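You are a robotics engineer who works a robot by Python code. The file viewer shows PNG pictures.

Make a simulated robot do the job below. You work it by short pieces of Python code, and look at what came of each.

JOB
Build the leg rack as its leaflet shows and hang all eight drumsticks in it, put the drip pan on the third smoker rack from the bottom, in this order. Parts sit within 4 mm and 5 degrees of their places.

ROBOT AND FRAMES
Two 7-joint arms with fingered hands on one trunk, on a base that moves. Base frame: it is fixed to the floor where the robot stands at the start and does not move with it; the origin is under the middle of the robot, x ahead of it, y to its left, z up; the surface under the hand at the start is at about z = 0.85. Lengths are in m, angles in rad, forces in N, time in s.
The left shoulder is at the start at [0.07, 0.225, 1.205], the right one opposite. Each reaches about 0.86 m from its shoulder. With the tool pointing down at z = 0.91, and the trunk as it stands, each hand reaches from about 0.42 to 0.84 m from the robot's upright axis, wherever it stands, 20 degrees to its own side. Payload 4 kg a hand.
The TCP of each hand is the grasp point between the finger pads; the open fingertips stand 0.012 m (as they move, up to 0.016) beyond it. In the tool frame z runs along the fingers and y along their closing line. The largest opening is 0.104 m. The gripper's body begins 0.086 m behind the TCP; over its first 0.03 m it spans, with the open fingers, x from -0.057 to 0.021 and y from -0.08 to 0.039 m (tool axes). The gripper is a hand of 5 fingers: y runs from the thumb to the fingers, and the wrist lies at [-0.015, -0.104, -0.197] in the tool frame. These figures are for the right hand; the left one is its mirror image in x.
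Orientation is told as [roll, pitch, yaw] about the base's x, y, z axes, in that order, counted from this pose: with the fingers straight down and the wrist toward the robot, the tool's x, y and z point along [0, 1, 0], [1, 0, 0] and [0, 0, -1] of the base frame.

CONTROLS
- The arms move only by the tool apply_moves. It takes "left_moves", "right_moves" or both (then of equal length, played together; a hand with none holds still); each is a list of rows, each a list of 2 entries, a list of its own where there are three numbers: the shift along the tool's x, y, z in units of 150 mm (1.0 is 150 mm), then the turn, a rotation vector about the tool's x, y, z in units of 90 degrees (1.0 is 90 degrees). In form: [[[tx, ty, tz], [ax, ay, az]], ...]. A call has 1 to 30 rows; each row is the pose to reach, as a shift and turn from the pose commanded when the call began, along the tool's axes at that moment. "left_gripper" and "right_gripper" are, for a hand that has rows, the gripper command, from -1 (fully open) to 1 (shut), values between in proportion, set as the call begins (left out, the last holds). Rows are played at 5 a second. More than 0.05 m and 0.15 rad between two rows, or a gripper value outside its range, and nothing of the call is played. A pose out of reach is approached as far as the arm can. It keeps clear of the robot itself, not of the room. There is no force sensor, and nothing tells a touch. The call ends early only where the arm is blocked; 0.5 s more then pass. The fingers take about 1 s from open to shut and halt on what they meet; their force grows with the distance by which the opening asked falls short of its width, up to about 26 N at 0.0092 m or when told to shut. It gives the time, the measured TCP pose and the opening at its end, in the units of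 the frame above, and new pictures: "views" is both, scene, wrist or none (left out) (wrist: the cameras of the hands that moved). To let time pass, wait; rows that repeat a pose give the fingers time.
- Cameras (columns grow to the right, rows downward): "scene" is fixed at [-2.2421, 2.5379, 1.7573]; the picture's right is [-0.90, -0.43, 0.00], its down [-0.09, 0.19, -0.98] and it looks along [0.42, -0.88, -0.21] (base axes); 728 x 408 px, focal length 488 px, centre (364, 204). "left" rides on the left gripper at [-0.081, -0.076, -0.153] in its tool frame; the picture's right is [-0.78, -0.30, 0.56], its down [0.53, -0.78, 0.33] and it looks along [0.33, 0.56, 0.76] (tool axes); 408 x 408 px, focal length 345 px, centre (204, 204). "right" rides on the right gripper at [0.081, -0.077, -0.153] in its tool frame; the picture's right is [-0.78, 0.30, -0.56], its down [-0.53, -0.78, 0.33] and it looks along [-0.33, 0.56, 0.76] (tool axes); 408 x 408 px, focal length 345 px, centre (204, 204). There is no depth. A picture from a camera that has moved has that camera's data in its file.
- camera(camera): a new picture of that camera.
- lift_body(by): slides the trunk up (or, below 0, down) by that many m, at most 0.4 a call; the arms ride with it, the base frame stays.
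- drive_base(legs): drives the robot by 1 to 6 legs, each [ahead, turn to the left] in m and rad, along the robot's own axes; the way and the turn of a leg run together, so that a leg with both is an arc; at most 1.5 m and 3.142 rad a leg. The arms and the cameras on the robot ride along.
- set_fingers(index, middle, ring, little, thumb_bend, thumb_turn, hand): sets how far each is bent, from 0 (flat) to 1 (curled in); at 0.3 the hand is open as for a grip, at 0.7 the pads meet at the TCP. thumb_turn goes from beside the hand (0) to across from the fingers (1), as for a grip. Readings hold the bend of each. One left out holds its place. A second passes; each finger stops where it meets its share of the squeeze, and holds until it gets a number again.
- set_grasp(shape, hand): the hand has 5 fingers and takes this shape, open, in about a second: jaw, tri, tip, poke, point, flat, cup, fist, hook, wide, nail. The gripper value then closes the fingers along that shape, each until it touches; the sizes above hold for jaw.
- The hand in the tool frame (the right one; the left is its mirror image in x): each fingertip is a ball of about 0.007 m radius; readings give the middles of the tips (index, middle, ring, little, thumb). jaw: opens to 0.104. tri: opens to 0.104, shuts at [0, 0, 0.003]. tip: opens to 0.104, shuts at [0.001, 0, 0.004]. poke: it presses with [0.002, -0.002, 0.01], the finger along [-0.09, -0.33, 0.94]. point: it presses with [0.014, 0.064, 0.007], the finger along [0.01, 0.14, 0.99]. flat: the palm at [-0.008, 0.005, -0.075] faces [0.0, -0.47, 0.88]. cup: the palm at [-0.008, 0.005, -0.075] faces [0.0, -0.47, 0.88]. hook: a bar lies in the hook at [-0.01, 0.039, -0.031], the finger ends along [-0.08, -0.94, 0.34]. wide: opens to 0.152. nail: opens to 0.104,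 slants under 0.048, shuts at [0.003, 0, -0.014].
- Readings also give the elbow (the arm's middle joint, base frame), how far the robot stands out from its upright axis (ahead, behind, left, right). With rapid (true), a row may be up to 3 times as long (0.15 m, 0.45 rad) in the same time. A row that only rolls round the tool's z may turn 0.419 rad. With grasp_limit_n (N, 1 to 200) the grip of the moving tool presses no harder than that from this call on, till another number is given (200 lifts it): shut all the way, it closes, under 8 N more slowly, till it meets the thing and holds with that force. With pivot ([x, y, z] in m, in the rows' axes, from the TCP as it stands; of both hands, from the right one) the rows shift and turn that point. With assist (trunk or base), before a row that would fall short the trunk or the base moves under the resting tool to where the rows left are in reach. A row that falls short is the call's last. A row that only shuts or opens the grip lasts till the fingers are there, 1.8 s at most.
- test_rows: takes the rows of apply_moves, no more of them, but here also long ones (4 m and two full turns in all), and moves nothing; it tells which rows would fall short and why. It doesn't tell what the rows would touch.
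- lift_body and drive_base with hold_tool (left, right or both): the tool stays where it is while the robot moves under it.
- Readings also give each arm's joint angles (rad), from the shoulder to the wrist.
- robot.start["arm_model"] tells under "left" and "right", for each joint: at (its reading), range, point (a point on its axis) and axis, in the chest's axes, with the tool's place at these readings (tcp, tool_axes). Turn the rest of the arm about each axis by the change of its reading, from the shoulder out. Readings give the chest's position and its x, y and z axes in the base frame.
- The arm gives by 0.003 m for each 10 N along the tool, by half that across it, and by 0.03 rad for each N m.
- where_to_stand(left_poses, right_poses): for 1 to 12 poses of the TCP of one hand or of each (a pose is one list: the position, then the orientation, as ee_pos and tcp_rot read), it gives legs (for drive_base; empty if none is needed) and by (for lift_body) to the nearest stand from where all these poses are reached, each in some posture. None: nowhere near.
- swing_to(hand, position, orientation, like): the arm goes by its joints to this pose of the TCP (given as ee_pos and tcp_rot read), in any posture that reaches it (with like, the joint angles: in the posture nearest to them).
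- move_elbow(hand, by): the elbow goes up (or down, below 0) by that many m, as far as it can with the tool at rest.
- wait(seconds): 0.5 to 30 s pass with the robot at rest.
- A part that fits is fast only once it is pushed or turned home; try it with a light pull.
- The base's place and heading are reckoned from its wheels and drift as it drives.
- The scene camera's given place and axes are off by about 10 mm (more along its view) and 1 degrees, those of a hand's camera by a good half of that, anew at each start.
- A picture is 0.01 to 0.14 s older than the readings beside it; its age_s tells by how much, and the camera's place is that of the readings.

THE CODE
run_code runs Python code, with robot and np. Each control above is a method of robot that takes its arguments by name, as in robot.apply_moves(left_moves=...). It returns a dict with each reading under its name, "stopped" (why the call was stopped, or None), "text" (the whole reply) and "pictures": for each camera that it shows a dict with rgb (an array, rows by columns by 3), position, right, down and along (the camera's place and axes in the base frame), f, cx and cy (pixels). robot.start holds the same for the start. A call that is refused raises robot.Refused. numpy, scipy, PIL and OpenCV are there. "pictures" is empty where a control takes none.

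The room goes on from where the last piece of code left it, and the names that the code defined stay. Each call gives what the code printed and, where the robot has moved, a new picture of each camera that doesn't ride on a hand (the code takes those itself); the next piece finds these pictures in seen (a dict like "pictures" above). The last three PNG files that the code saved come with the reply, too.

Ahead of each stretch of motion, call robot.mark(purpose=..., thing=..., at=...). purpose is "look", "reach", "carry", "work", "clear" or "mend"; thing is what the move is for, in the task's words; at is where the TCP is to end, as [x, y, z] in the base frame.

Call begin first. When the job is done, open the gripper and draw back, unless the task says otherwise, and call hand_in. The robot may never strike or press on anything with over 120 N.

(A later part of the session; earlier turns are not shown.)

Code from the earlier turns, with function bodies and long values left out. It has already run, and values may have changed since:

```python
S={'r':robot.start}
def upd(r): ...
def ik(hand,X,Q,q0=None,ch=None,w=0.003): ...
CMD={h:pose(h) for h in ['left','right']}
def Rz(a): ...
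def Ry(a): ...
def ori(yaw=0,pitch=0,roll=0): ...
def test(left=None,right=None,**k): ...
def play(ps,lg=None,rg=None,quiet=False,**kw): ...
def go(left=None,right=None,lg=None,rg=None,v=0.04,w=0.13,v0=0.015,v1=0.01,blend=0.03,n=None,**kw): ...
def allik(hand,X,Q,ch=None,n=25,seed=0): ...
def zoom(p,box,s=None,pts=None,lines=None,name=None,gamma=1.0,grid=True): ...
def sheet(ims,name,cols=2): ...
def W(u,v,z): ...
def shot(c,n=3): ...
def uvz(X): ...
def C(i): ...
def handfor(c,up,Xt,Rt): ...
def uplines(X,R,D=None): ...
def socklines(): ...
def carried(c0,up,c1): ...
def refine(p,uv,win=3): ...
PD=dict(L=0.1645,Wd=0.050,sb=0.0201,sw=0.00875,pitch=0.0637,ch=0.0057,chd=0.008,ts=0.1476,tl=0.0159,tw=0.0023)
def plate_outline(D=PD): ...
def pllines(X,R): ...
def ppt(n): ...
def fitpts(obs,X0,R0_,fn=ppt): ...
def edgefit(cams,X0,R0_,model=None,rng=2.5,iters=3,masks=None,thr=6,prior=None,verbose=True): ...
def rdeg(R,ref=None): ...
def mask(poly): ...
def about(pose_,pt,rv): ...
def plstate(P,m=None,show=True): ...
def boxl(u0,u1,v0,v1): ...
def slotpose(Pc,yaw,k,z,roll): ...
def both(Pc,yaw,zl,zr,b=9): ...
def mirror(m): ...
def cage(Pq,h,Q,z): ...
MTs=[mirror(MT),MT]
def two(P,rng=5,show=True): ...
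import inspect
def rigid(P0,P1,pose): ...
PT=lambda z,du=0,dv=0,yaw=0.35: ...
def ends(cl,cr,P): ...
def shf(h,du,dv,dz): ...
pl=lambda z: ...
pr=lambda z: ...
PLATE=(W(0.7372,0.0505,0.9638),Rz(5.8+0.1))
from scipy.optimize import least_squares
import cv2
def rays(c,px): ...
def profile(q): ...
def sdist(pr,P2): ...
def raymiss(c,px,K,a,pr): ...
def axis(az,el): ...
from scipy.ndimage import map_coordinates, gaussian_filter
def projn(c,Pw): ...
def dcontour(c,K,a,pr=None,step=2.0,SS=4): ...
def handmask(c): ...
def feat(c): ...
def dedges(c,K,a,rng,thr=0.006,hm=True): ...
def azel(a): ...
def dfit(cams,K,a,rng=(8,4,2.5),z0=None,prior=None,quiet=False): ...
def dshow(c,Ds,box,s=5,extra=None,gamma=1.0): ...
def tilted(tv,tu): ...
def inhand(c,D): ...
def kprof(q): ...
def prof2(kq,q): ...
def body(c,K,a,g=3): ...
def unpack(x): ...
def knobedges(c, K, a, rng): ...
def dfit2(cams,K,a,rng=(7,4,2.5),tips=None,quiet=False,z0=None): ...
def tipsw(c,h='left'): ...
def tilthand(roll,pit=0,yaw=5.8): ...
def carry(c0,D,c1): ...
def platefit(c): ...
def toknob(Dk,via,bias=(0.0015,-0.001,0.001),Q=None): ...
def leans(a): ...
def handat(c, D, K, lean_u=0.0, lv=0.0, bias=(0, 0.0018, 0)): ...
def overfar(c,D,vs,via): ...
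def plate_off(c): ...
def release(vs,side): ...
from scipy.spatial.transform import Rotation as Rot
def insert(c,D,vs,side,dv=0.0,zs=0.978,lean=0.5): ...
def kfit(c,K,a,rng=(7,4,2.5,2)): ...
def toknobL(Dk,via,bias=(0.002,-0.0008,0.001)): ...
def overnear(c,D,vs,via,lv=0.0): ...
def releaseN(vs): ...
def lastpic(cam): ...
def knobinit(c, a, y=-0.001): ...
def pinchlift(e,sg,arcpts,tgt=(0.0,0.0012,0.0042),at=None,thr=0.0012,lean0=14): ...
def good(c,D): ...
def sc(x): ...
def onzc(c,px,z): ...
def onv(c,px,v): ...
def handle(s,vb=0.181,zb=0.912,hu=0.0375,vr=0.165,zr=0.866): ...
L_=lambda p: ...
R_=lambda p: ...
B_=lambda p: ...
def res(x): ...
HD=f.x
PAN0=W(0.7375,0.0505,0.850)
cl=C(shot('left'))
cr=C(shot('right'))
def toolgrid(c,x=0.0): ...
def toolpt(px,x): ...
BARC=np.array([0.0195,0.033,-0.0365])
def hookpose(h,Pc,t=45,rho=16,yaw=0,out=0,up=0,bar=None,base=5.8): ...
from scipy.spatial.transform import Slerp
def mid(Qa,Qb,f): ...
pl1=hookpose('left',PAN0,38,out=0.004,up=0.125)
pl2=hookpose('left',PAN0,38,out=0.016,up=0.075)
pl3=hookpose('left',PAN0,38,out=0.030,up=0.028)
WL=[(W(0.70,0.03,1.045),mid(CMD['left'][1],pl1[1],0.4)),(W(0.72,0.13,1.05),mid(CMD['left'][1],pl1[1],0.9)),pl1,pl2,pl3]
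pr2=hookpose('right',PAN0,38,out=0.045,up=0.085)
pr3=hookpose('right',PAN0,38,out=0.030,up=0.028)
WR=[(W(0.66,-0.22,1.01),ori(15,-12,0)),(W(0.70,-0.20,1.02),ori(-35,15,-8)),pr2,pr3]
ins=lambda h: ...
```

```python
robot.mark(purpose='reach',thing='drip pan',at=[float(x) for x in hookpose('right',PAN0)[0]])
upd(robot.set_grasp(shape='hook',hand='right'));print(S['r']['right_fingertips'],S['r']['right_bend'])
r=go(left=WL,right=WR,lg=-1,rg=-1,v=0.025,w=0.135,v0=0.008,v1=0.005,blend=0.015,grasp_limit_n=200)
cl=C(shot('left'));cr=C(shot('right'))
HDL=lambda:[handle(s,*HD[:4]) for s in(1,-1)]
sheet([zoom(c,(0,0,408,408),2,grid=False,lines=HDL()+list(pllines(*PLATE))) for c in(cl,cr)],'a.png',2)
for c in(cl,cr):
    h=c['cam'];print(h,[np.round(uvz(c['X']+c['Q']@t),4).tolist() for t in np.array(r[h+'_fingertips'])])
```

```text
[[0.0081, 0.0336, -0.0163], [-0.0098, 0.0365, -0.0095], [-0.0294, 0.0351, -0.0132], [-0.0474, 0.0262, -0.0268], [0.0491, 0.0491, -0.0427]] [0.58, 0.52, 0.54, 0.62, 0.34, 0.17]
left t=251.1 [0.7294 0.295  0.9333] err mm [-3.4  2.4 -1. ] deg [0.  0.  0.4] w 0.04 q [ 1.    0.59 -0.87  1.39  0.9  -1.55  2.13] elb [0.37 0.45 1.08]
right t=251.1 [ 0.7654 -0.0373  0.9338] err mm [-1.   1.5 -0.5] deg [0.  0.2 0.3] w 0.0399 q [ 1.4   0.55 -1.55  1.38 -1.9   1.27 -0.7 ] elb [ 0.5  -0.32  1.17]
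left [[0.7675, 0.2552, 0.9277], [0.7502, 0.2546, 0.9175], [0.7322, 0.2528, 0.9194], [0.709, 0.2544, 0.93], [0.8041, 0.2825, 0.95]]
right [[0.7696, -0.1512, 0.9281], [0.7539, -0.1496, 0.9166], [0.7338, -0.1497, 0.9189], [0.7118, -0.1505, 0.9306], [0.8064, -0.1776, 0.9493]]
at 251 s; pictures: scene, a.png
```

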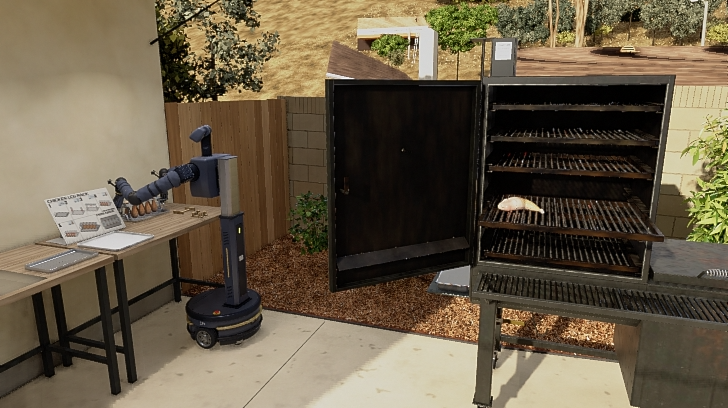

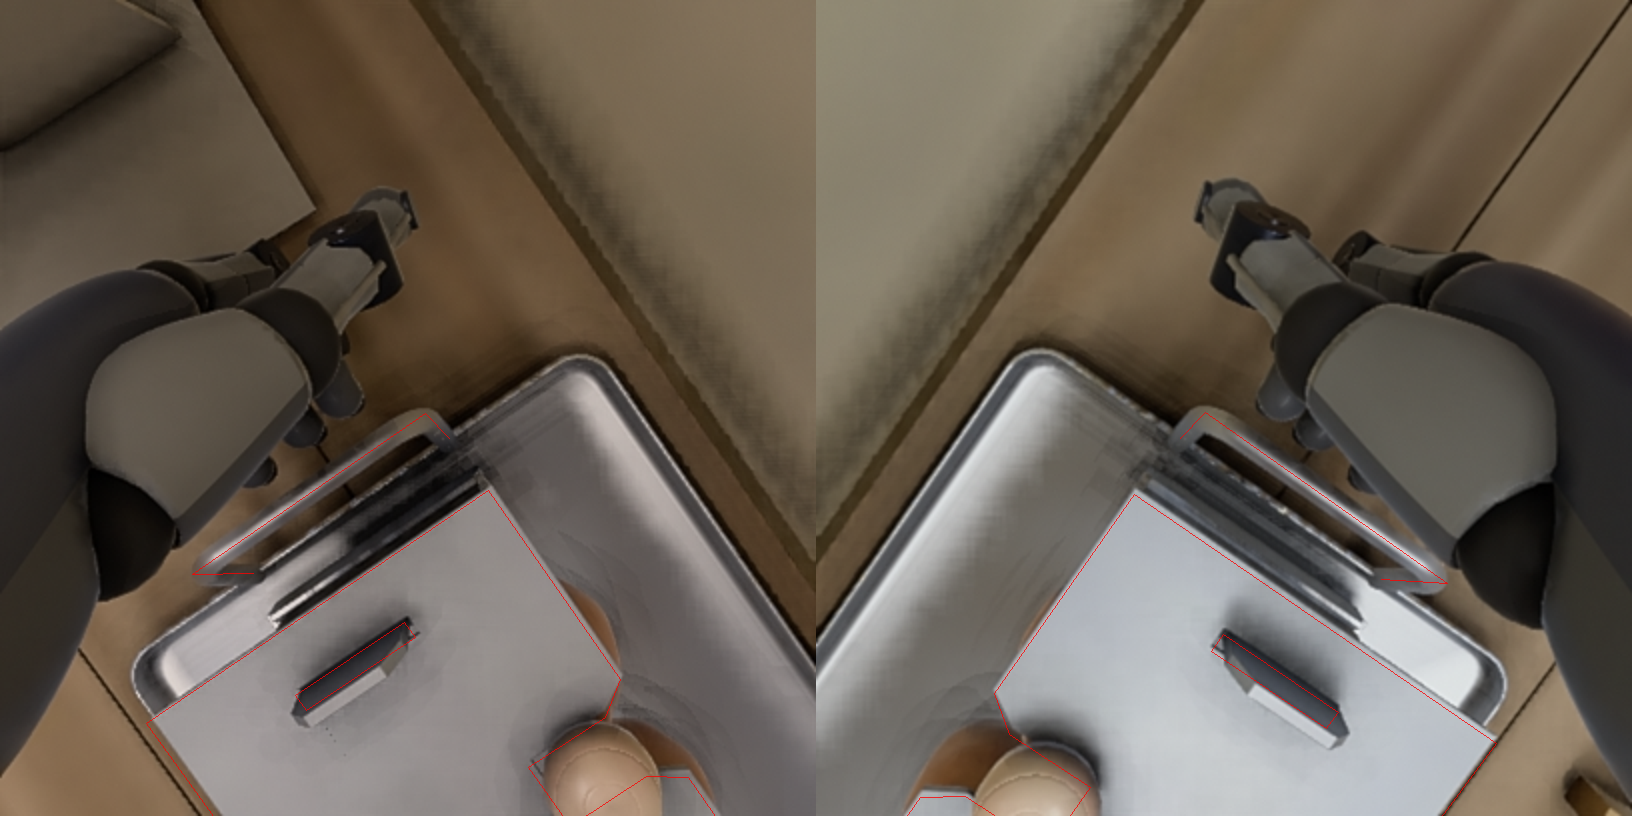

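```python
BI={'left':W(0,-0.002,0.0005),'right':W(-0.002,-0.001,0.0005)}
def hp(h,Pc,*a,**k):
    X,Q=hookpose(h,Pc,*a,**k);return (X+BI[h],Q)
seq=lambda h:[hp(h,PAN0,38,out=0.030,up=0.004),hp(h,PAN0,39,out=0.027,up=-0.008),hp(h,PAN0,45,out=0.003,up=-0.008),hp(h,PAN0,45,out=0.001,up=0.002)]
r=go(left=seq('left'),right=seq('right'),v=0.008,w=0.05,v0=0.005,v1=0.003,blend=0.004)
cl=C(shot('left'));cr=C(shot('right'))
sheet([zoom(c,(0,0,408,408),2,grid=False,lines=HDL()+list(pllines(*PLATE))) for c in(cl,cr)],'a.png',2)
for c in(cl,cr):
    h=c['cam'];print(h,[np.round(uvz(c['X']+c['Q']@t),4).tolist() for t in np.array(r[h+'_fingertips'])],r[h+'_bend'])
```

```text
left t=253.4 [0.7313 0.2629 0.9126] err mm [-3.   2.  -1.9] deg [-0.2 -0.1  0.4] w 0.04 q [ 0.93  0.55 -0.83  1.37  0.94 -1.46  2.1 ] elb [0.37 0.44 1.06]
right t=253.4 [ 0.759  -0.0084  0.9125] err mm [-0.9  2.2 -2. ] deg [ 0.1 -0.2  0. ] w 0.0399 q [ 1.33  0.54 -1.52  1.37 -1.88  1.16 -0.72] elb [ 0.49 -0.32  1.15]
left [[0.7673, 0.2225, 0.903], [0.7506, 0.2217, 0.8929], [0.7325, 0.2208, 0.895], [0.7093, 0.2244, 0.9052], [0.8053, 0.2516, 0.9222]] [0.58, 0.53, 0.58, 0.66, 0.76, 0.13]
right [[0.7663, -0.1213, 0.9019], [0.7503, -0.118, 0.8914], [0.7302, -0.1189, 0.8935], [0.7079, -0.1226, 0.9048], [0.8035, -0.148, 0.9211]] [0.58, 0.52, 0.58, 0.67, 0.76, 0.14]
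at 253 s; pictures: scene, a.png
```

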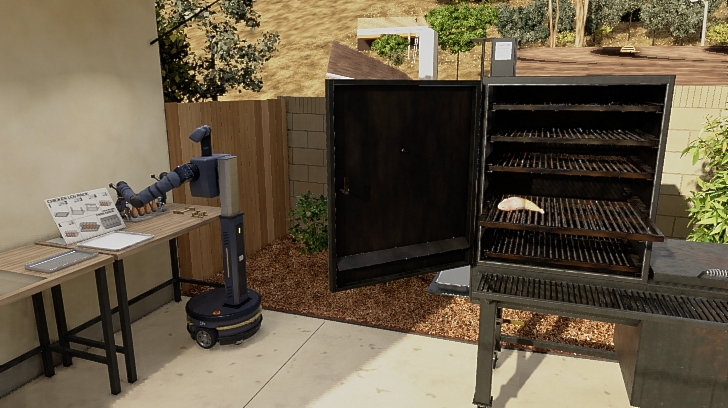

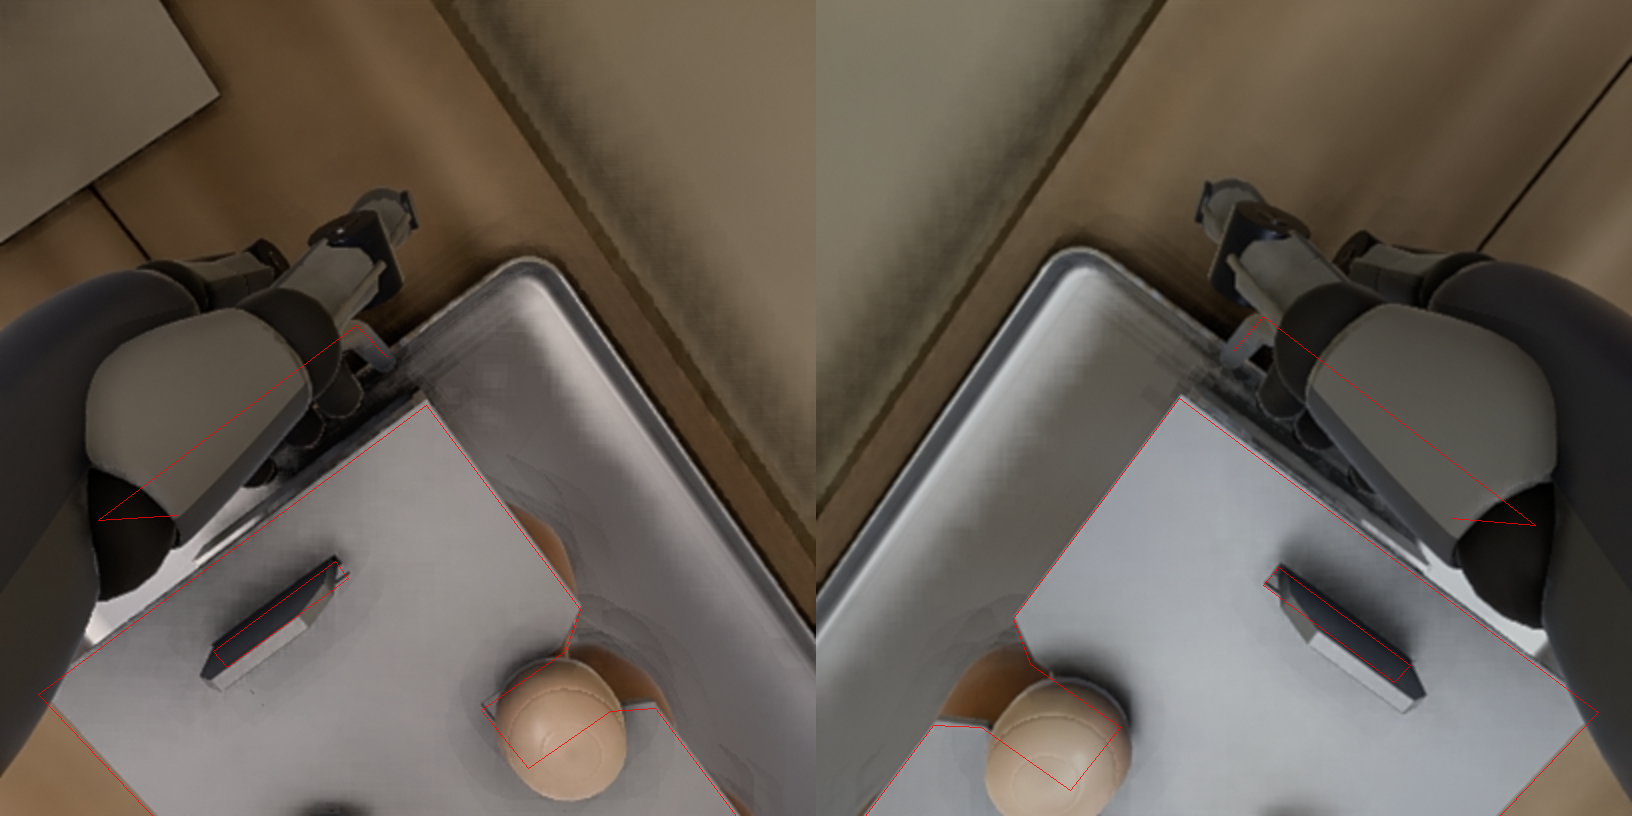

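```python
print(MTs[0].dtype,MTs[0].shape,MTs[0][250,50],MTs[0][100,350])
robot.mark(purpose='carry',thing='drip pan',at=[float(x) for x in W(-2.05,0.6,1.27)])
r=play({h:[hp(h,PAN0,45,out=0.001,up=u) for u in(0.004,0.006,0.008,0.010,0.011)] for h in('left','right')},lg=-0.5,rg=-0.5)
def hookmask(c):
    m=np.zeros((408,408),np.uint8)
    pg=np.array([(0,140),(60,122),(135,108),(185,84),(216,92),(210,150),(190,208),(143,248),(97,283),(55,310),(45,338),(0,392)])
    if c['cam']=='right':pg[:,0]=408-pg[:,0]
    cv2.fillPoly(m,[pg.astype(np.int32)],1)
    m|=cv2.dilate((feat(c)>0.07).astype(np.uint8),np.ones((7,7),np.uint8))
    m=m>0
    return (m if MTs[0][250,50] else ~m).astype(MTs[0].dtype)
def panstate(Pg,rng=8,name='a.png'):
    cl=C(shot('left'));cr=C(shot('right'))
    P=edgefit([cl,cr],Pg[0],Pg[1],masks=[hookmask(cl),hookmask(cr)],rng=rng,iters=6,verbose=False)[:2]
    P=edgefit([cl,cr],P[0],P[1],masks=[hookmask(cl),hookmask(cr)],rng=3,iters=3,verbose=False)[:2]
    print('plate',uvz(P[0]),rdeg(P[1]))
    for c in(cl,cr):
        h=c['cam'];print(h,'tips',[np.round(P[1].T@(c['X']+c['Q']@t-P[0])*1000).astype(int).tolist() for t in np.array(S['r'][h+'_fingertips'])],S['r'][h+'_bend'])
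    sheet([zoom(c,(0,0,408,408),2,grid=False,lines=list(pllines(*P))) for c in(cl,cr)],name,2)
    return cl,cr,P
cl,cr,P=panstate((PLATE[0]+[0,0,0.012],PLATE[1]))
```

```text
uint8 (408, 408) 1 0
left t=255.2 [0.7358 0.2645 0.922 ] err mm [ 1.5  3.6 -1.5] deg [-0.4 -0.   0.6] w 0.0307 q [ 0.95  0.55 -0.82  1.37  0.95 -1.48  2.1 ] elb [0.37 0.44 1.07]
right t=255.2 [ 0.7613 -0.0061  0.9218] err mm [ 1.4  4.5 -1.7] deg [ 0.4  0.2 -0.1] w 0.0301 q [ 1.34  0.55 -1.51  1.37 -1.87  1.18 -0.72] elb [ 0.49 -0.32  1.16]
plate [0.7387 0.0503 0.9715] [-1.44  0.9   0.15]
left tips [[31, 173, -47], [12, 168, -46], [-7, 168, -46], [-27, 175, -45], [65, 204, -38]] [0.7, 0.74, 0.74, 0.72, 0.78, 0.13]
right tips [[28, -167, -55], [9, -162, -53], [-10, -163, -53], [-29, -170, -54], [62, -201, -46]] [0.7, 0.74, 0.74, 0.73, 0.79, 0.13]
at 255 s; pictures: scene, a.png
```

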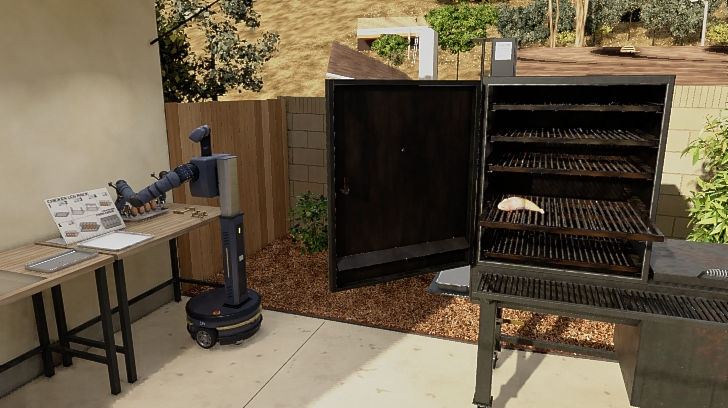

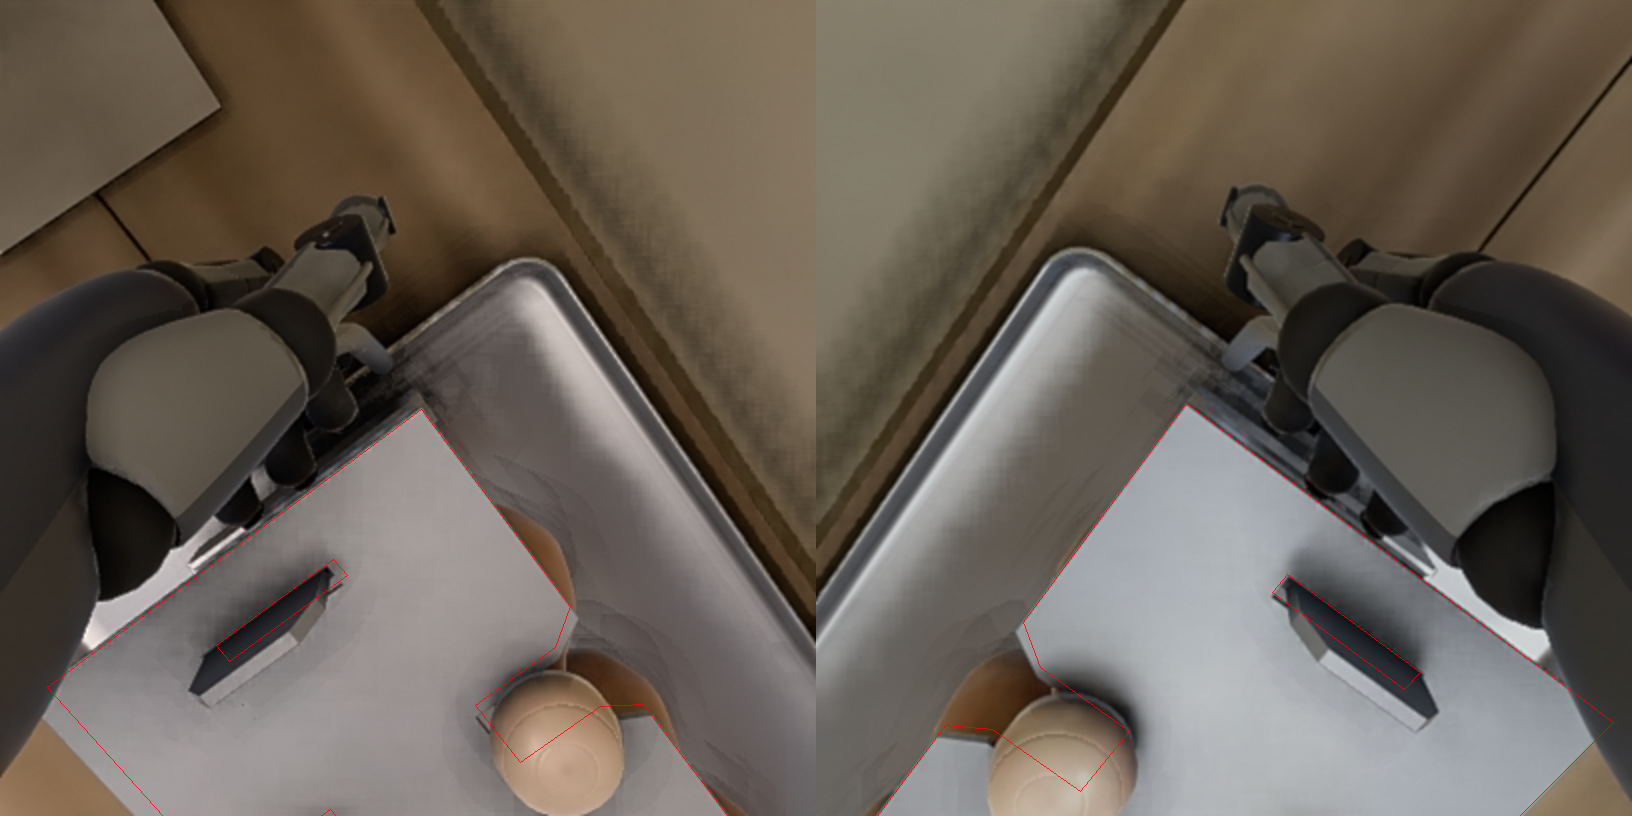

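```python
MP=np.array([(0.05,0.1645,0),(0.05,0.1109,0)])
print([ (n) for n in PD] if isinstance(PD,dict) else PD)
def corners(P):
    L=list(pllines(*P));return L
# hand-picked plate corners (picture px) for a start
obs=[(cl,(0.05,0.1645),(210.5,204.5)),(cl,(0.05,0.1645-0.052),(288.5,311)),(cr,(0.05,-0.1645),(185,202)),(cr,(0.05,-0.1645+0.052),(100,316))]
Lp=np.vstack(list(pllines(np.zeros(3),np.eye(3))));print(np.round(Lp[(Lp[:,0]>0.045)&(np.abs(Lp[:,1])>0.09)],4))
for dz in (0.016,0.02):
    P=(PLATE[0]+W(0.002,0,dz),PLATE[1])
    for g in (7,4,2.5): P=edgefit([cl,cr],P[0],P[1],masks=[hookmask(cl),hookmask(cr)],rng=g,iters=4,verbose=(g<3))[:2]
    print('plate',uvz(P[0]),rdeg(P[1]))
sheet([zoom(c,(0,0,408,408),2,grid=False,lines=list(pllines(*P))) for c in(cl,cr)],'a.png',2)
```

```text
['L', 'Wd', 'sb', 'sw', 'pitch', 'ch', 'chd', 'ts', 'tl', 'tw']
[[ 0.05    0.1645  0.    ]
 [ 0.05    0.11    0.    ]
 [ 0.05   -0.11    0.    ]
 [ 0.05   -0.1645  0.    ]
 [ 0.05    0.1645  0.    ]]
edge n 255 med 0.31
plate [0.7387 0.0503 0.9715] [-1.44  0.93  0.15]
edge n 189 med 0.18
plate [0.7392 0.0477 0.985 ] [-1.42 -0.75  0.09]
at 255 s; pictures: a.png
```

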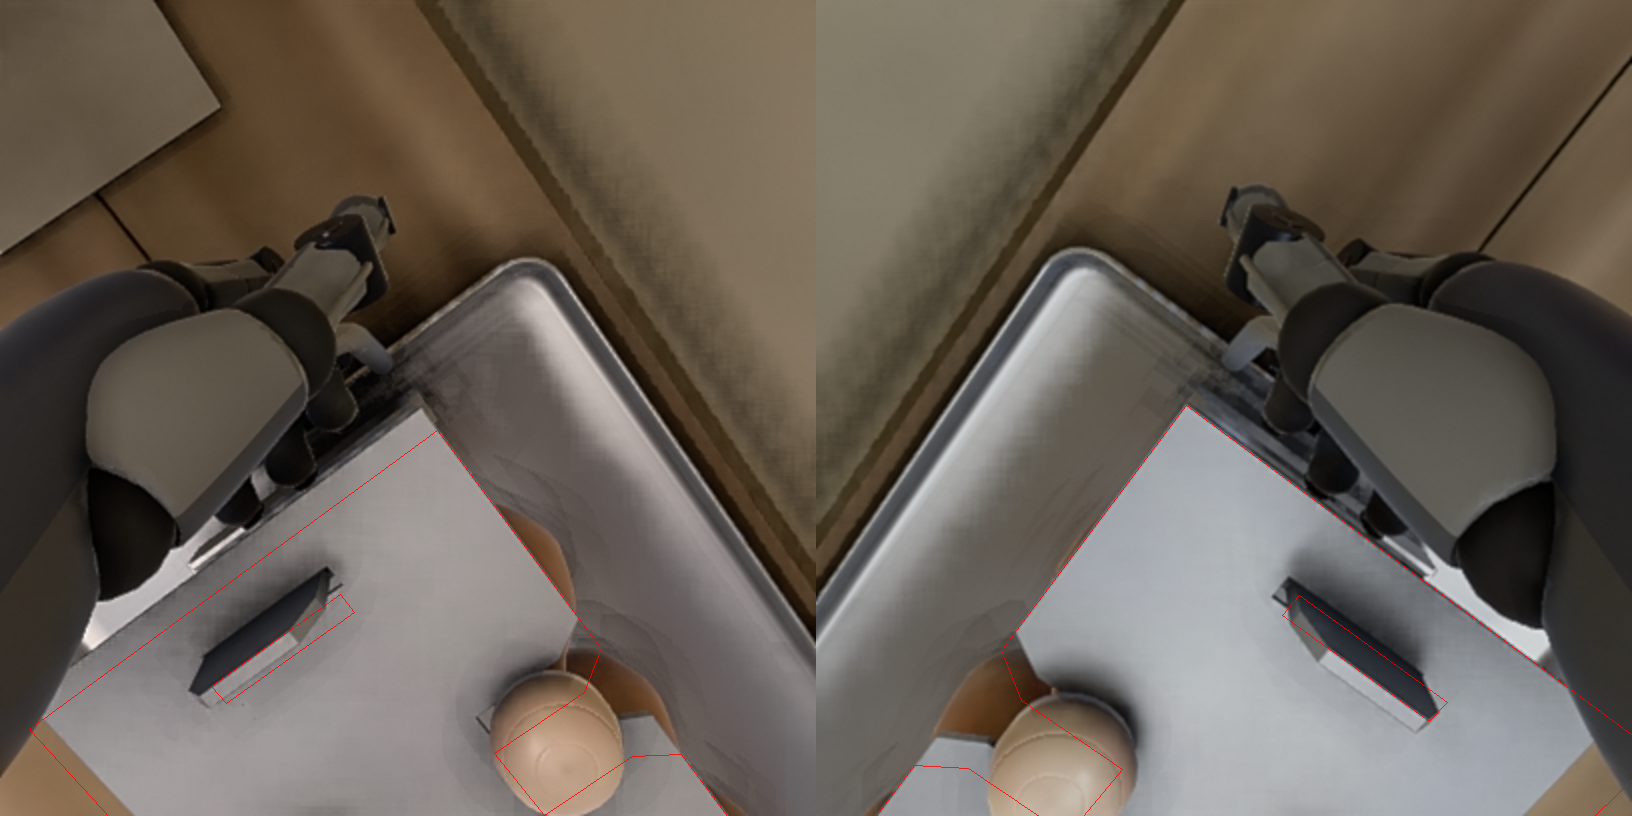

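```python
cl0,cr0=C(cl['id']-2),C(cr['id']-2)
def rimpts(c,P,n=14,rng=6):
    # bright top of the far rim
    s=1 if c['cam']=='left' else -1;out=[];g=gaussian_filter(c['rgb'].astype(float).sum(-1),0.6)
    for y in np.linspace(0.06,0.15,n):
        p=projn(c,P[0]+P[1]@np.array([RIMU,s*y,RIMZ]))[0];q=projn(c,P[0]+P[1]@np.array([RIMU+0.01,s*y,RIMZ]))[0];d=(q-p)/np.linalg.norm(q-p)
        ts=np.arange(-rng,rng,0.25);xy=p+ts[:,None]*d
        if xy.min()<1 or xy.max()>407:continue
        v=map_coordinates(g,[xy[:,1]-.5,xy[:,0]-.5],order=1);j=np.argmin(np.gradient(v));out.append(xy[j])
    return np.array(out)
RIMU,RIMZ=0.106,-0.096
for c in(cl0,cr0):
    rp=rimpts(c,PLATE);print(np.round(np.mean([uvz(onzc(c,p,0.868)) for p in rp],0),4),len(rp))
def fitman(pts,lines,P0):
    def pose(x): return (P0[0]+x[:3]*0.001,Rot.from_rotvec(np.radians(x[3:])).as_matrix()@P0[1])
    def rs(x):
        P=pose(x);o=[projn(c,P[0]+P[1]@np.array(m))[0]-p for c,m,p in pts]
        for c,a,b,ps,w in lines:
            A,B=projn(c,np.array([P[0]+P[1]@np.array(a),P[0]+P[1]@np.array(b)]));t=(B-A)/np.linalg.norm(B-A);ps=np.array(ps)-A
            o.append((ps[:,0]*t[1]-ps[:,1]*t[0])*w)
        return np.concatenate(o)
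    f=least_squares(rs,np.zeros(6),loss='soft_l1');P=pose(f.x);print('plate',uvz(P[0]),rdeg(P[1]),'res',np.round(np.abs(f.fun).mean(),2));return P
h2=lambda x,y:np.array([x,y])/2
pts=[(cl,(0.05,0.1645,0),h2(421,408)),(cl,(0.05,0.11,0),h2(577,622)),(cl,(0.05,0.081,0),h2(654,715)),(cr,(0.05,-0.1645,0),h2(370,404)),(cr,(0.05,-0.11,0),h2(200,632)),(cr,(0.05,-0.081,0),h2(122,736))]
lines=[(cl,(-0.05,0.1645,0),(-0.05,0.12,0),[h2(44,718),h2(133,815)],1),(cr,(-0.05,-0.1645,0),(-0.05,-0.12,0),[h2(779,742),h2(704,815)],1)]
P=fitman(pts,lines,(PLATE[0]+[0,0,0.012],PLATE[1]))
for c in(cl,cr): print('rim',np.round(np.mean([P[1].T@(onzc(c,p,P[0][2]+RIMZ)-P[0]) for p in rimpts(c,P)],0),4))
sheet([zoom(c,(0,0,408,408),2,grid=False,lines=list(pllines(*P))) for c in(cl,cr)],'a.png',2)
```

```text
[0.8461 0.1558 0.868 ] 14
[ 0.8468 -0.0544  0.868 ] 14
plate [0.7389 0.0512 0.9752] [-0.16  0.46  0.12] res 0.9
rim [ 0.1062  0.1054 -0.0949]
rim [ 0.1038 -0.1052 -0.0955]
at 255 s; pictures: a.png
```

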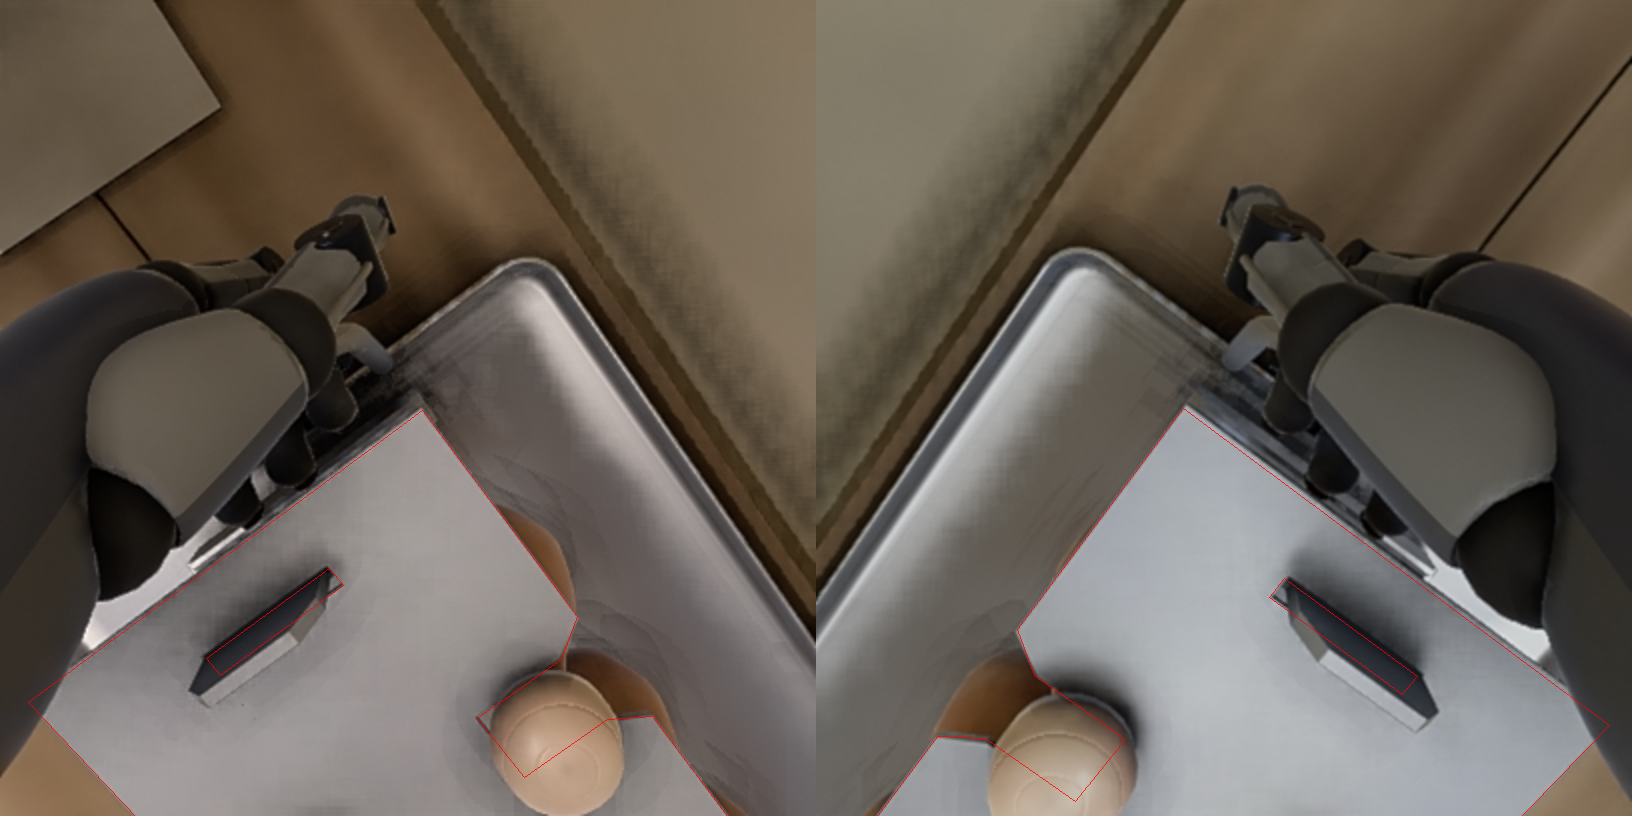

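```python
pts0=[(cl0,(0.05,0.1645,0),h2(427,400)),(cl0,(0.05,0.11,0),h2(581,607)),(cl0,(0.05,0.081,0),h2(655,703)),(cr0,(0.05,-0.1645,0),h2(364,396)),(cr0,(0.05,-0.11,0),h2(197,619)),(cr0,(0.05,-0.081,0),h2(118,720))]
def rimlines(cl,cr,P,u=0.1092): return [(c,(u,0,-0.0958),(u,s*0.15,-0.0958),rimpts(c,P),0.5) for c,s in((cl,1),(cr,-1))]
P0=fitman(pts0,rimlines(cl0,cr0,PLATE),PLATE)
P1=fitman(pts,rimlines(cl,cr,P),P)
P2=fitman(pts,lines+rimlines(cl,cr,P),P)
for c in(cl,cr):
    h=c['cam'];print(h,'tips',[np.round(P2[1].T@(c['X']+c['Q']@t-P2[0])*1000).astype(int).tolist() for t in np.array(S['r'][h+'_fingertips'])])
```

```text
plate [0.7376 0.0503 0.9626] [-0.48  0.03  0.05] res 0.25
plate [0.7389 0.0515 0.9775] [0.04 3.07 0.07] res 1.23
plate [0.7393 0.0513 0.9748] [0.05 2.59 0.01] res 1.74
left tips [[32, 171, -53], [12, 166, -53], [-7, 165, -54], [-26, 172, -53], [66, 202, -44]]
right tips [[29, -170, -53], [10, -165, -52], [-9, -166, -52], [-28, -172, -53], [63, -203, -42]]
at 255 s; pictures: none, as the robot has not moved
```

```python
def hh(Pc,t,rho=18.5,**k): return {h:hp(h,Pc,t,rho,out=0.001,**k) for h in('left','right')}
wp=[hh(W(0.733,0.044,0.885),45,17.5),hh(W(0.70,0.02,0.95),46),hh(W(0.675,0.011,1.03),48),hh(W(0.67,0.011,1.075),49)]
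print(test(left=[w['left'] for w in wp],right=[w['right'] for w in wp]))
cA,cB,PA=cl,cr,P2
r=go(left=[w['left'] for w in wp],right=[w['right'] for w in wp],v=0.016,w=0.03,v0=0.003,v1=0.003,blend=0.03)
def autopts(c,P,rng=5):
    return None
cl=C(shot('left'));cr=C(shot('right'))
Pg=(W(0.67,0.011,1.075+0.1138+0.0005),Rz(5.8))
sheet([zoom(c,(0,0,408,408),2,grid=False,lines=list(pllines(*Pg))+[np.array([Pg[0]+Pg[1]@[0.1092,y,-0.0958] for y in(-0.15,0.15)])]) for c in(cl,cr)],'a.png',2)
print(r['left_bend'],r['right_bend'],r['chest position'],r['trunk travel left (down, up)'],r['stands out'])
```

```text
every row is in reach
left t=258.9 [0.6706 0.217  1.1406] err mm [ 0.7  2.4 -1. ] deg [0.1 0.1 0.6] w 0.0307 q [ 1.31  0.65 -0.83  1.72  1.28 -1.8   2.43] elb [0.39 0.46 1.16]
right t=258.9 [ 0.6964 -0.0538  1.1398] err mm [ 0.9  3.  -1.8] deg [-0.1  0.1 -0. ] w 0.0301 q [ 1.65  0.8  -1.33  1.73 -1.6   1.5  -0.66] elb [ 0.46 -0.39  1.25]
[0.7, 0.74, 0.74, 0.73, 0.8, 0.13] [0.7, 0.74, 0.74, 0.73, 0.78, 0.14] [0.1047, 0.0208, 1.2214] [-0.717, 0.223] [0.648, 0.27, 0.494, 0.522]
at 259 s; pictures: scene, a.png
```

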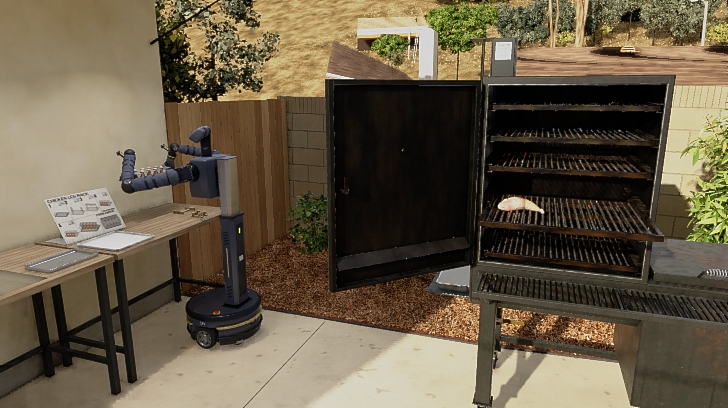

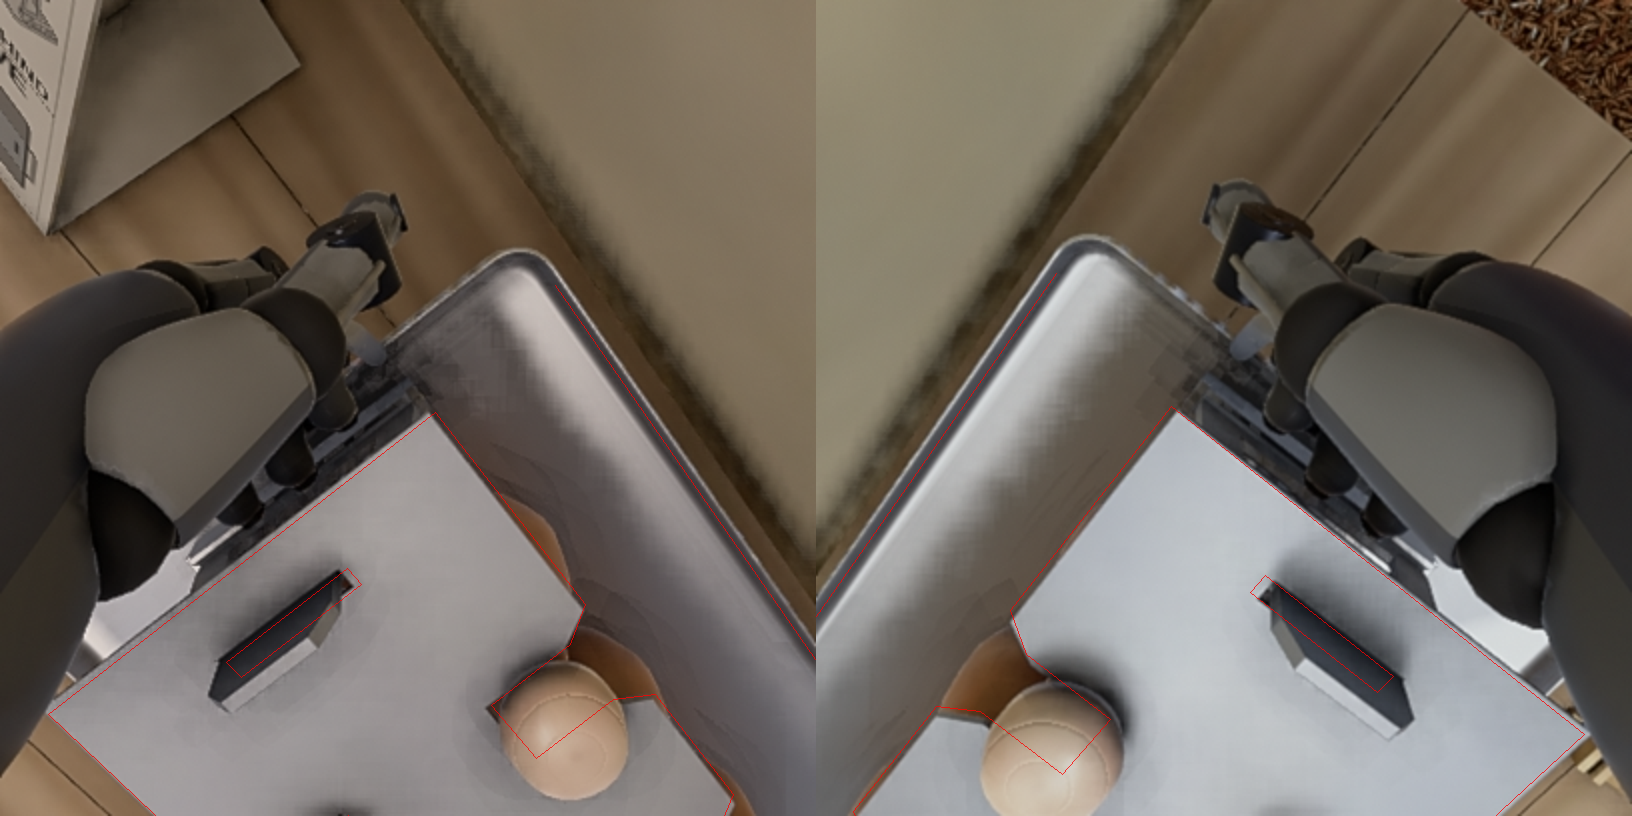

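```python
def segpts(c,P,a,b,rng,n=10):
    g=gaussian_filter(c['rgb'].astype(float),(0.6,0.6,0));out=[];m=hookmask(c)>0
    A,B=projn(c,np.array([P[0]+P[1]@np.array(a),P[0]+P[1]@np.array(b)]));t=(B-A)/np.linalg.norm(B-A);d=np.array([t[1],-t[0]])
    for f in np.linspace(0.08,0.92,n):
        p=A+f*(B-A);ts=np.arange(-rng,rng,0.25);xy=p+ts[:,None]*d
        if xy.min()<1 or xy.max()>407:continue
        v=np.stack([map_coordinates(g[...,k],[xy[:,1]-.5,xy[:,0]-.5],order=1) for k in range(3)],1);gr=np.linalg.norm(np.gradient(v,axis=0),axis=1);j=gr.argmax()
        if 0<j<len(ts)-1 and gr[j]>1.0: out.append(xy[j])
    return np.array(out).reshape(-1,2)
def panfit(cl,cr,P,rngs=(5,3,2)):
    for g in rngs:
        L=[]
        for c,s in((cl,1),(cr,-1)):
            for a,b in [((0.05,0.1645),(0.05,0.11)),((0.05,0.1645),(-0.035,0.1645)),((-0.05,0.16),(-0.05,0.135)),((0.05,0.11),(0.0425,0.1042)),((0.05,0.081),(0.05,0.062)),((0.05,0.081),(0.0425,0.0868))]:
                a3=(a[0],s*a[1],0);b3=(b[0],s*b[1],0);ps=segpts(c,P,a3,b3,g,n=10 if np.hypot(a[0]-b[0],a[1]-b[1])>0.02 else 4)
                if len(ps):L.append((c,a3,b3,ps,1.0))
        L+=rimlines(cl,cr,P)
        import io,contextlib
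        with contextlib.redirect_stdout(io.StringIO()) as o_: P=fitman([],L,P)
    print(o_.getvalue().strip());return P
P=panfit(cl,cr,Pg)
print('reference on table:');_=panfit(cl0,cr0,PLATE)
sheet([zoom(c,(0,0,408,408),2,grid=False,lines=list(pllines(*P))+[np.array([P[0]+P[1]@[0.1092,y,-0.0958] for y in(-0.15,0.15)])]) for c in(cl,cr)],'a.png',2)
```

```text
plate [0.6688 0.0113 1.1874] [-0.17  0.83 -0.01] res 0.38
reference on table:
plate [0.7376 0.0512 0.9626] [ 0.17  0.98 -0.07] res 0.97
at 259 s; pictures: a.png
```

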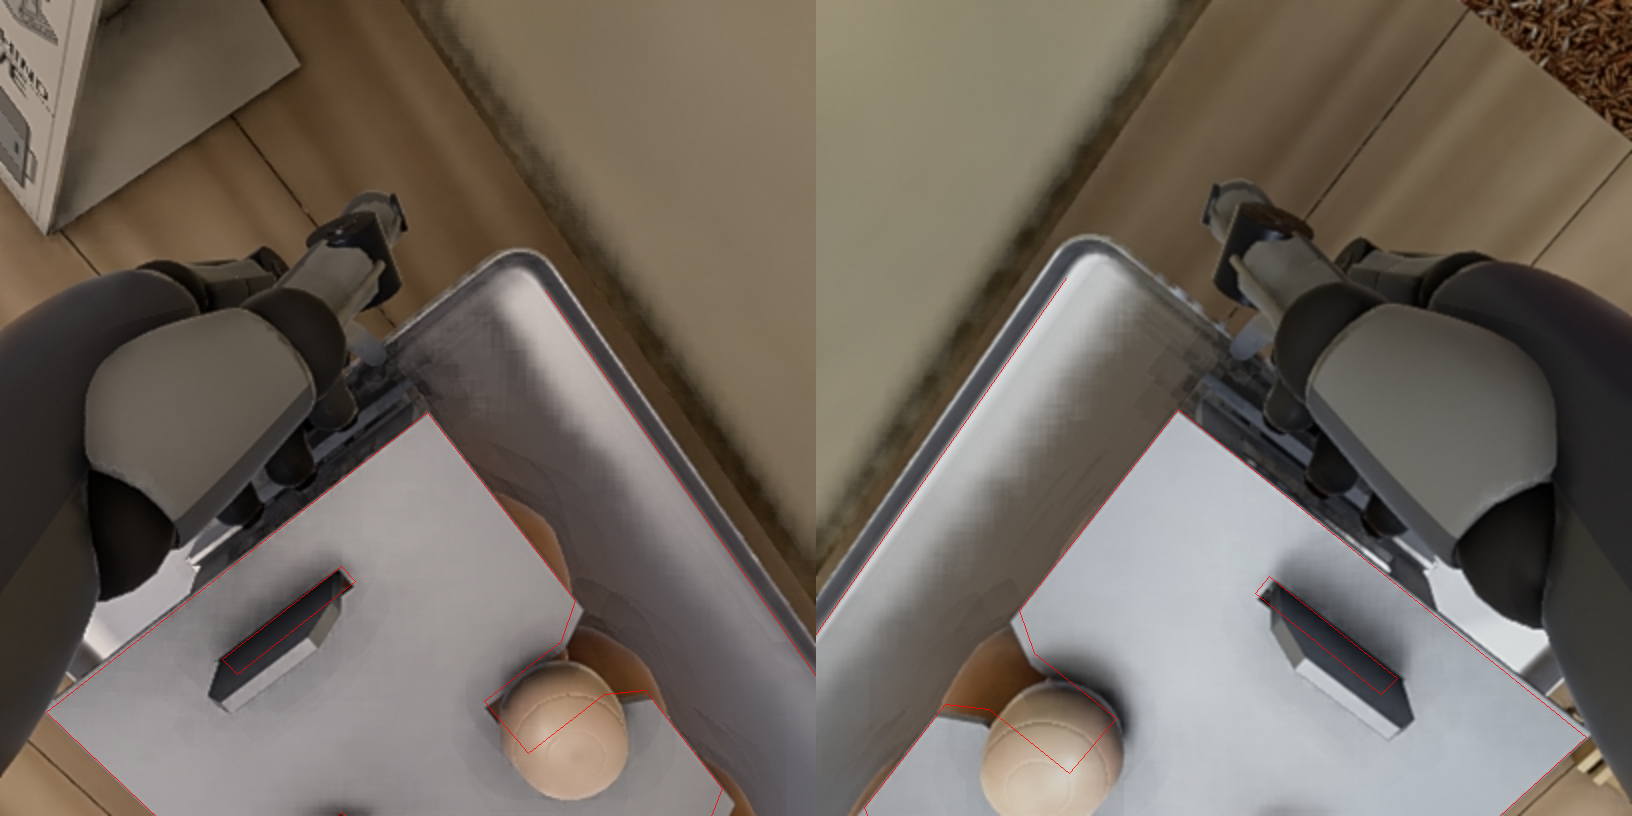

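```python
def rimpts(c,P,n=14,rng=8):
    s=1 if c['cam']=='left' else -1;out=[];g=gaussian_filter(c['rgb'][...,2].astype(float),0.6)
    for y in np.linspace(0.06,0.145,n):
        p=projn(c,P[0]+P[1]@np.array([0.108,s*y,RIMZ]))[0];q=projn(c,P[0]+P[1]@np.array([0.118,s*y,RIMZ]))[0];d=(q-p)/np.linalg.norm(q-p)
        ts=np.arange(-rng-3,rng+3,0.25);xy=p+ts[:,None]*d
        if xy.min()<1 or xy.max()>407:continue
        v=map_coordinates(g,[xy[:,1]-.5,xy[:,0]-.5],order=1);sc_=v[12:-12]-np.maximum(v[:-24],v[24:]);j=sc_.argmax()+12;out.append(xy[j])
    return np.array(out)
ru=[np.mean([uvz(onzc(c,p,0.868))[0] for p in rimpts(c,PLATE)])-0.7374 for c in(cl0,cr0)];print(ru)
def rimlines(cl,cr,P,u=float(np.mean(ru))): return [(c,(u,0,-0.0958),(u,s*0.15,-0.0958),rimpts(c,P),0.6) for c,s in((cl,1),(cr,-1))]
P=panfit(cl,cr,Pg)
_=panfit(cl0,cr0,PLATE);_=panfit(cA,cB,(W(0.7389,0.0512,0.9752),PLATE[1]))
sheet([zoom(c,(0,0,408,408),2,grid=False,lines=list(pllines(*P))+[np.array([P[0]+P[1]@[np.mean(ru),y,-0.0958] for y in(-0.15,0.15)])]) for c in(cl,cr)],'a.png',2)
```

```text
[np.float64(0.10774353804778813), np.float64(0.10845604881579107)]
plate [0.6688 0.0125 1.1903] [-0.12 -2.32 -0.04] res 0.3
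plate [0.7376 0.0511 0.9631] [0.04 0.13 0.  ] res 0.41
plate [0.7389 0.0518 0.9759] [-0.12 -0.13  0.1 ] res 0.35
at 259 s; pictures: a.png
```

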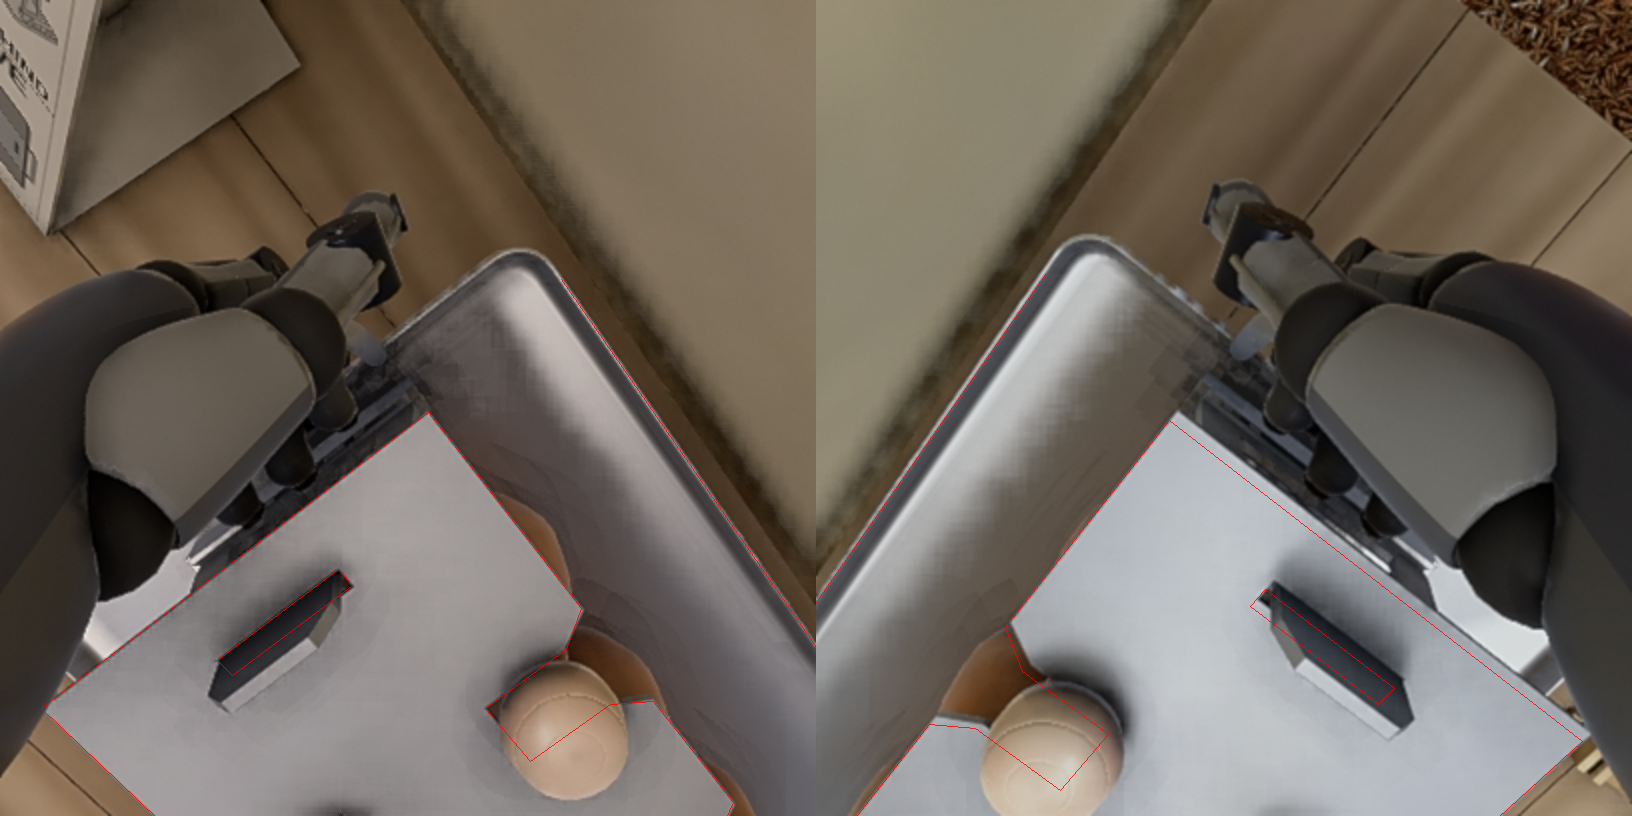

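```python
w1=hh(W(0.67,0.011,1.078),49,17.4);w2=hh(W(0.67,0.011,1.08),49,16.3)
r=play({h:[w1[h],w2[h]] for h in('left','right')})
z0=r['chest position'][2]
r=upd(robot.lift_body(by=0.205));r=S['r'];dz=r['chest position'][2]-z0;print('lifted',dz,r['time_s'],r['trunk travel left (down, up)'],r['left_ee_pos'],r['right_ee_pos'])
for h in('left','right'):CMD[h]=(CMD[h][0]+[0,0,0.205],CMD[h][1])
PANC=W(0.67,0.011,1.08+0.205)
cl=C(shot('left'));cr=C(shot('right'))
P=panfit(cl,cr,(PANC+[0,0,0.115],Rz(5.8)))
BASE0=np.array(r['robot x, y, heading']);print(BASE0)
def sim(legs,b):
    x,y,th=b;out=[]
    for d,a in legs:
        for k in range(50): x+=d/50*np.cos(th+a/100);y+=d/50*np.sin(th+a/100);th+=a/50;out.append((x,y,th))
        print(np.round(uvz(np.array([x,y,0]))[:2],3),round(np.degrees(th)-5.8,1))
    return np.array(out)
LEGS=[(-0.52,0.25),(0.2,1.3),(0.75,0.0),(1.12,1.58),(0.82,0),(0.3,1.574)]
tr=sim(LEGS,BASE0)
sheet([zoom(c,(0,0,408,408),2,grid=False,lines=list(pllines(*P))) for c in(cl,cr)],'a.png',2)
```

```text
left t=260.6 [0.6667 0.216  1.147 ] err mm [-3.5  1.4  1.1] deg [ 0.  -0.3  0.4] w 0.0307 q [ 1.36  0.65 -0.87  1.69  1.34 -1.81  2.44] elb [0.39 0.47 1.17]
right t=260.6 [ 0.6933 -0.0551  1.147 ] err mm [-2.4  1.7  1.1] deg [-0.  -0.2 -0.1] w 0.0301 q [ 1.67  0.79 -1.33  1.71 -1.56  1.53 -0.66] elb [ 0.46 -0.39  1.25]
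lifted 0.20860000000000012 263.7 [-0.922, 0.018] [0.6693, 0.2157, 1.3517] [0.6942, -0.0528, 1.3494]
plate [0.6692 0.01   1.4008] [ 0.15 -0.25 -0.2 ] res 0.42
[0.0967 0.0194 0.11  ]
[-0.416 -0.06 ] 14.8
[-0.301  0.087] 89.3
[-0.292  0.837] 89.3
[-0.999  1.555] 179.8
[-1.819  1.557] 179.8
[-2.01   1.366] 270.0
at 264 s; pictures: scene, a.png
```

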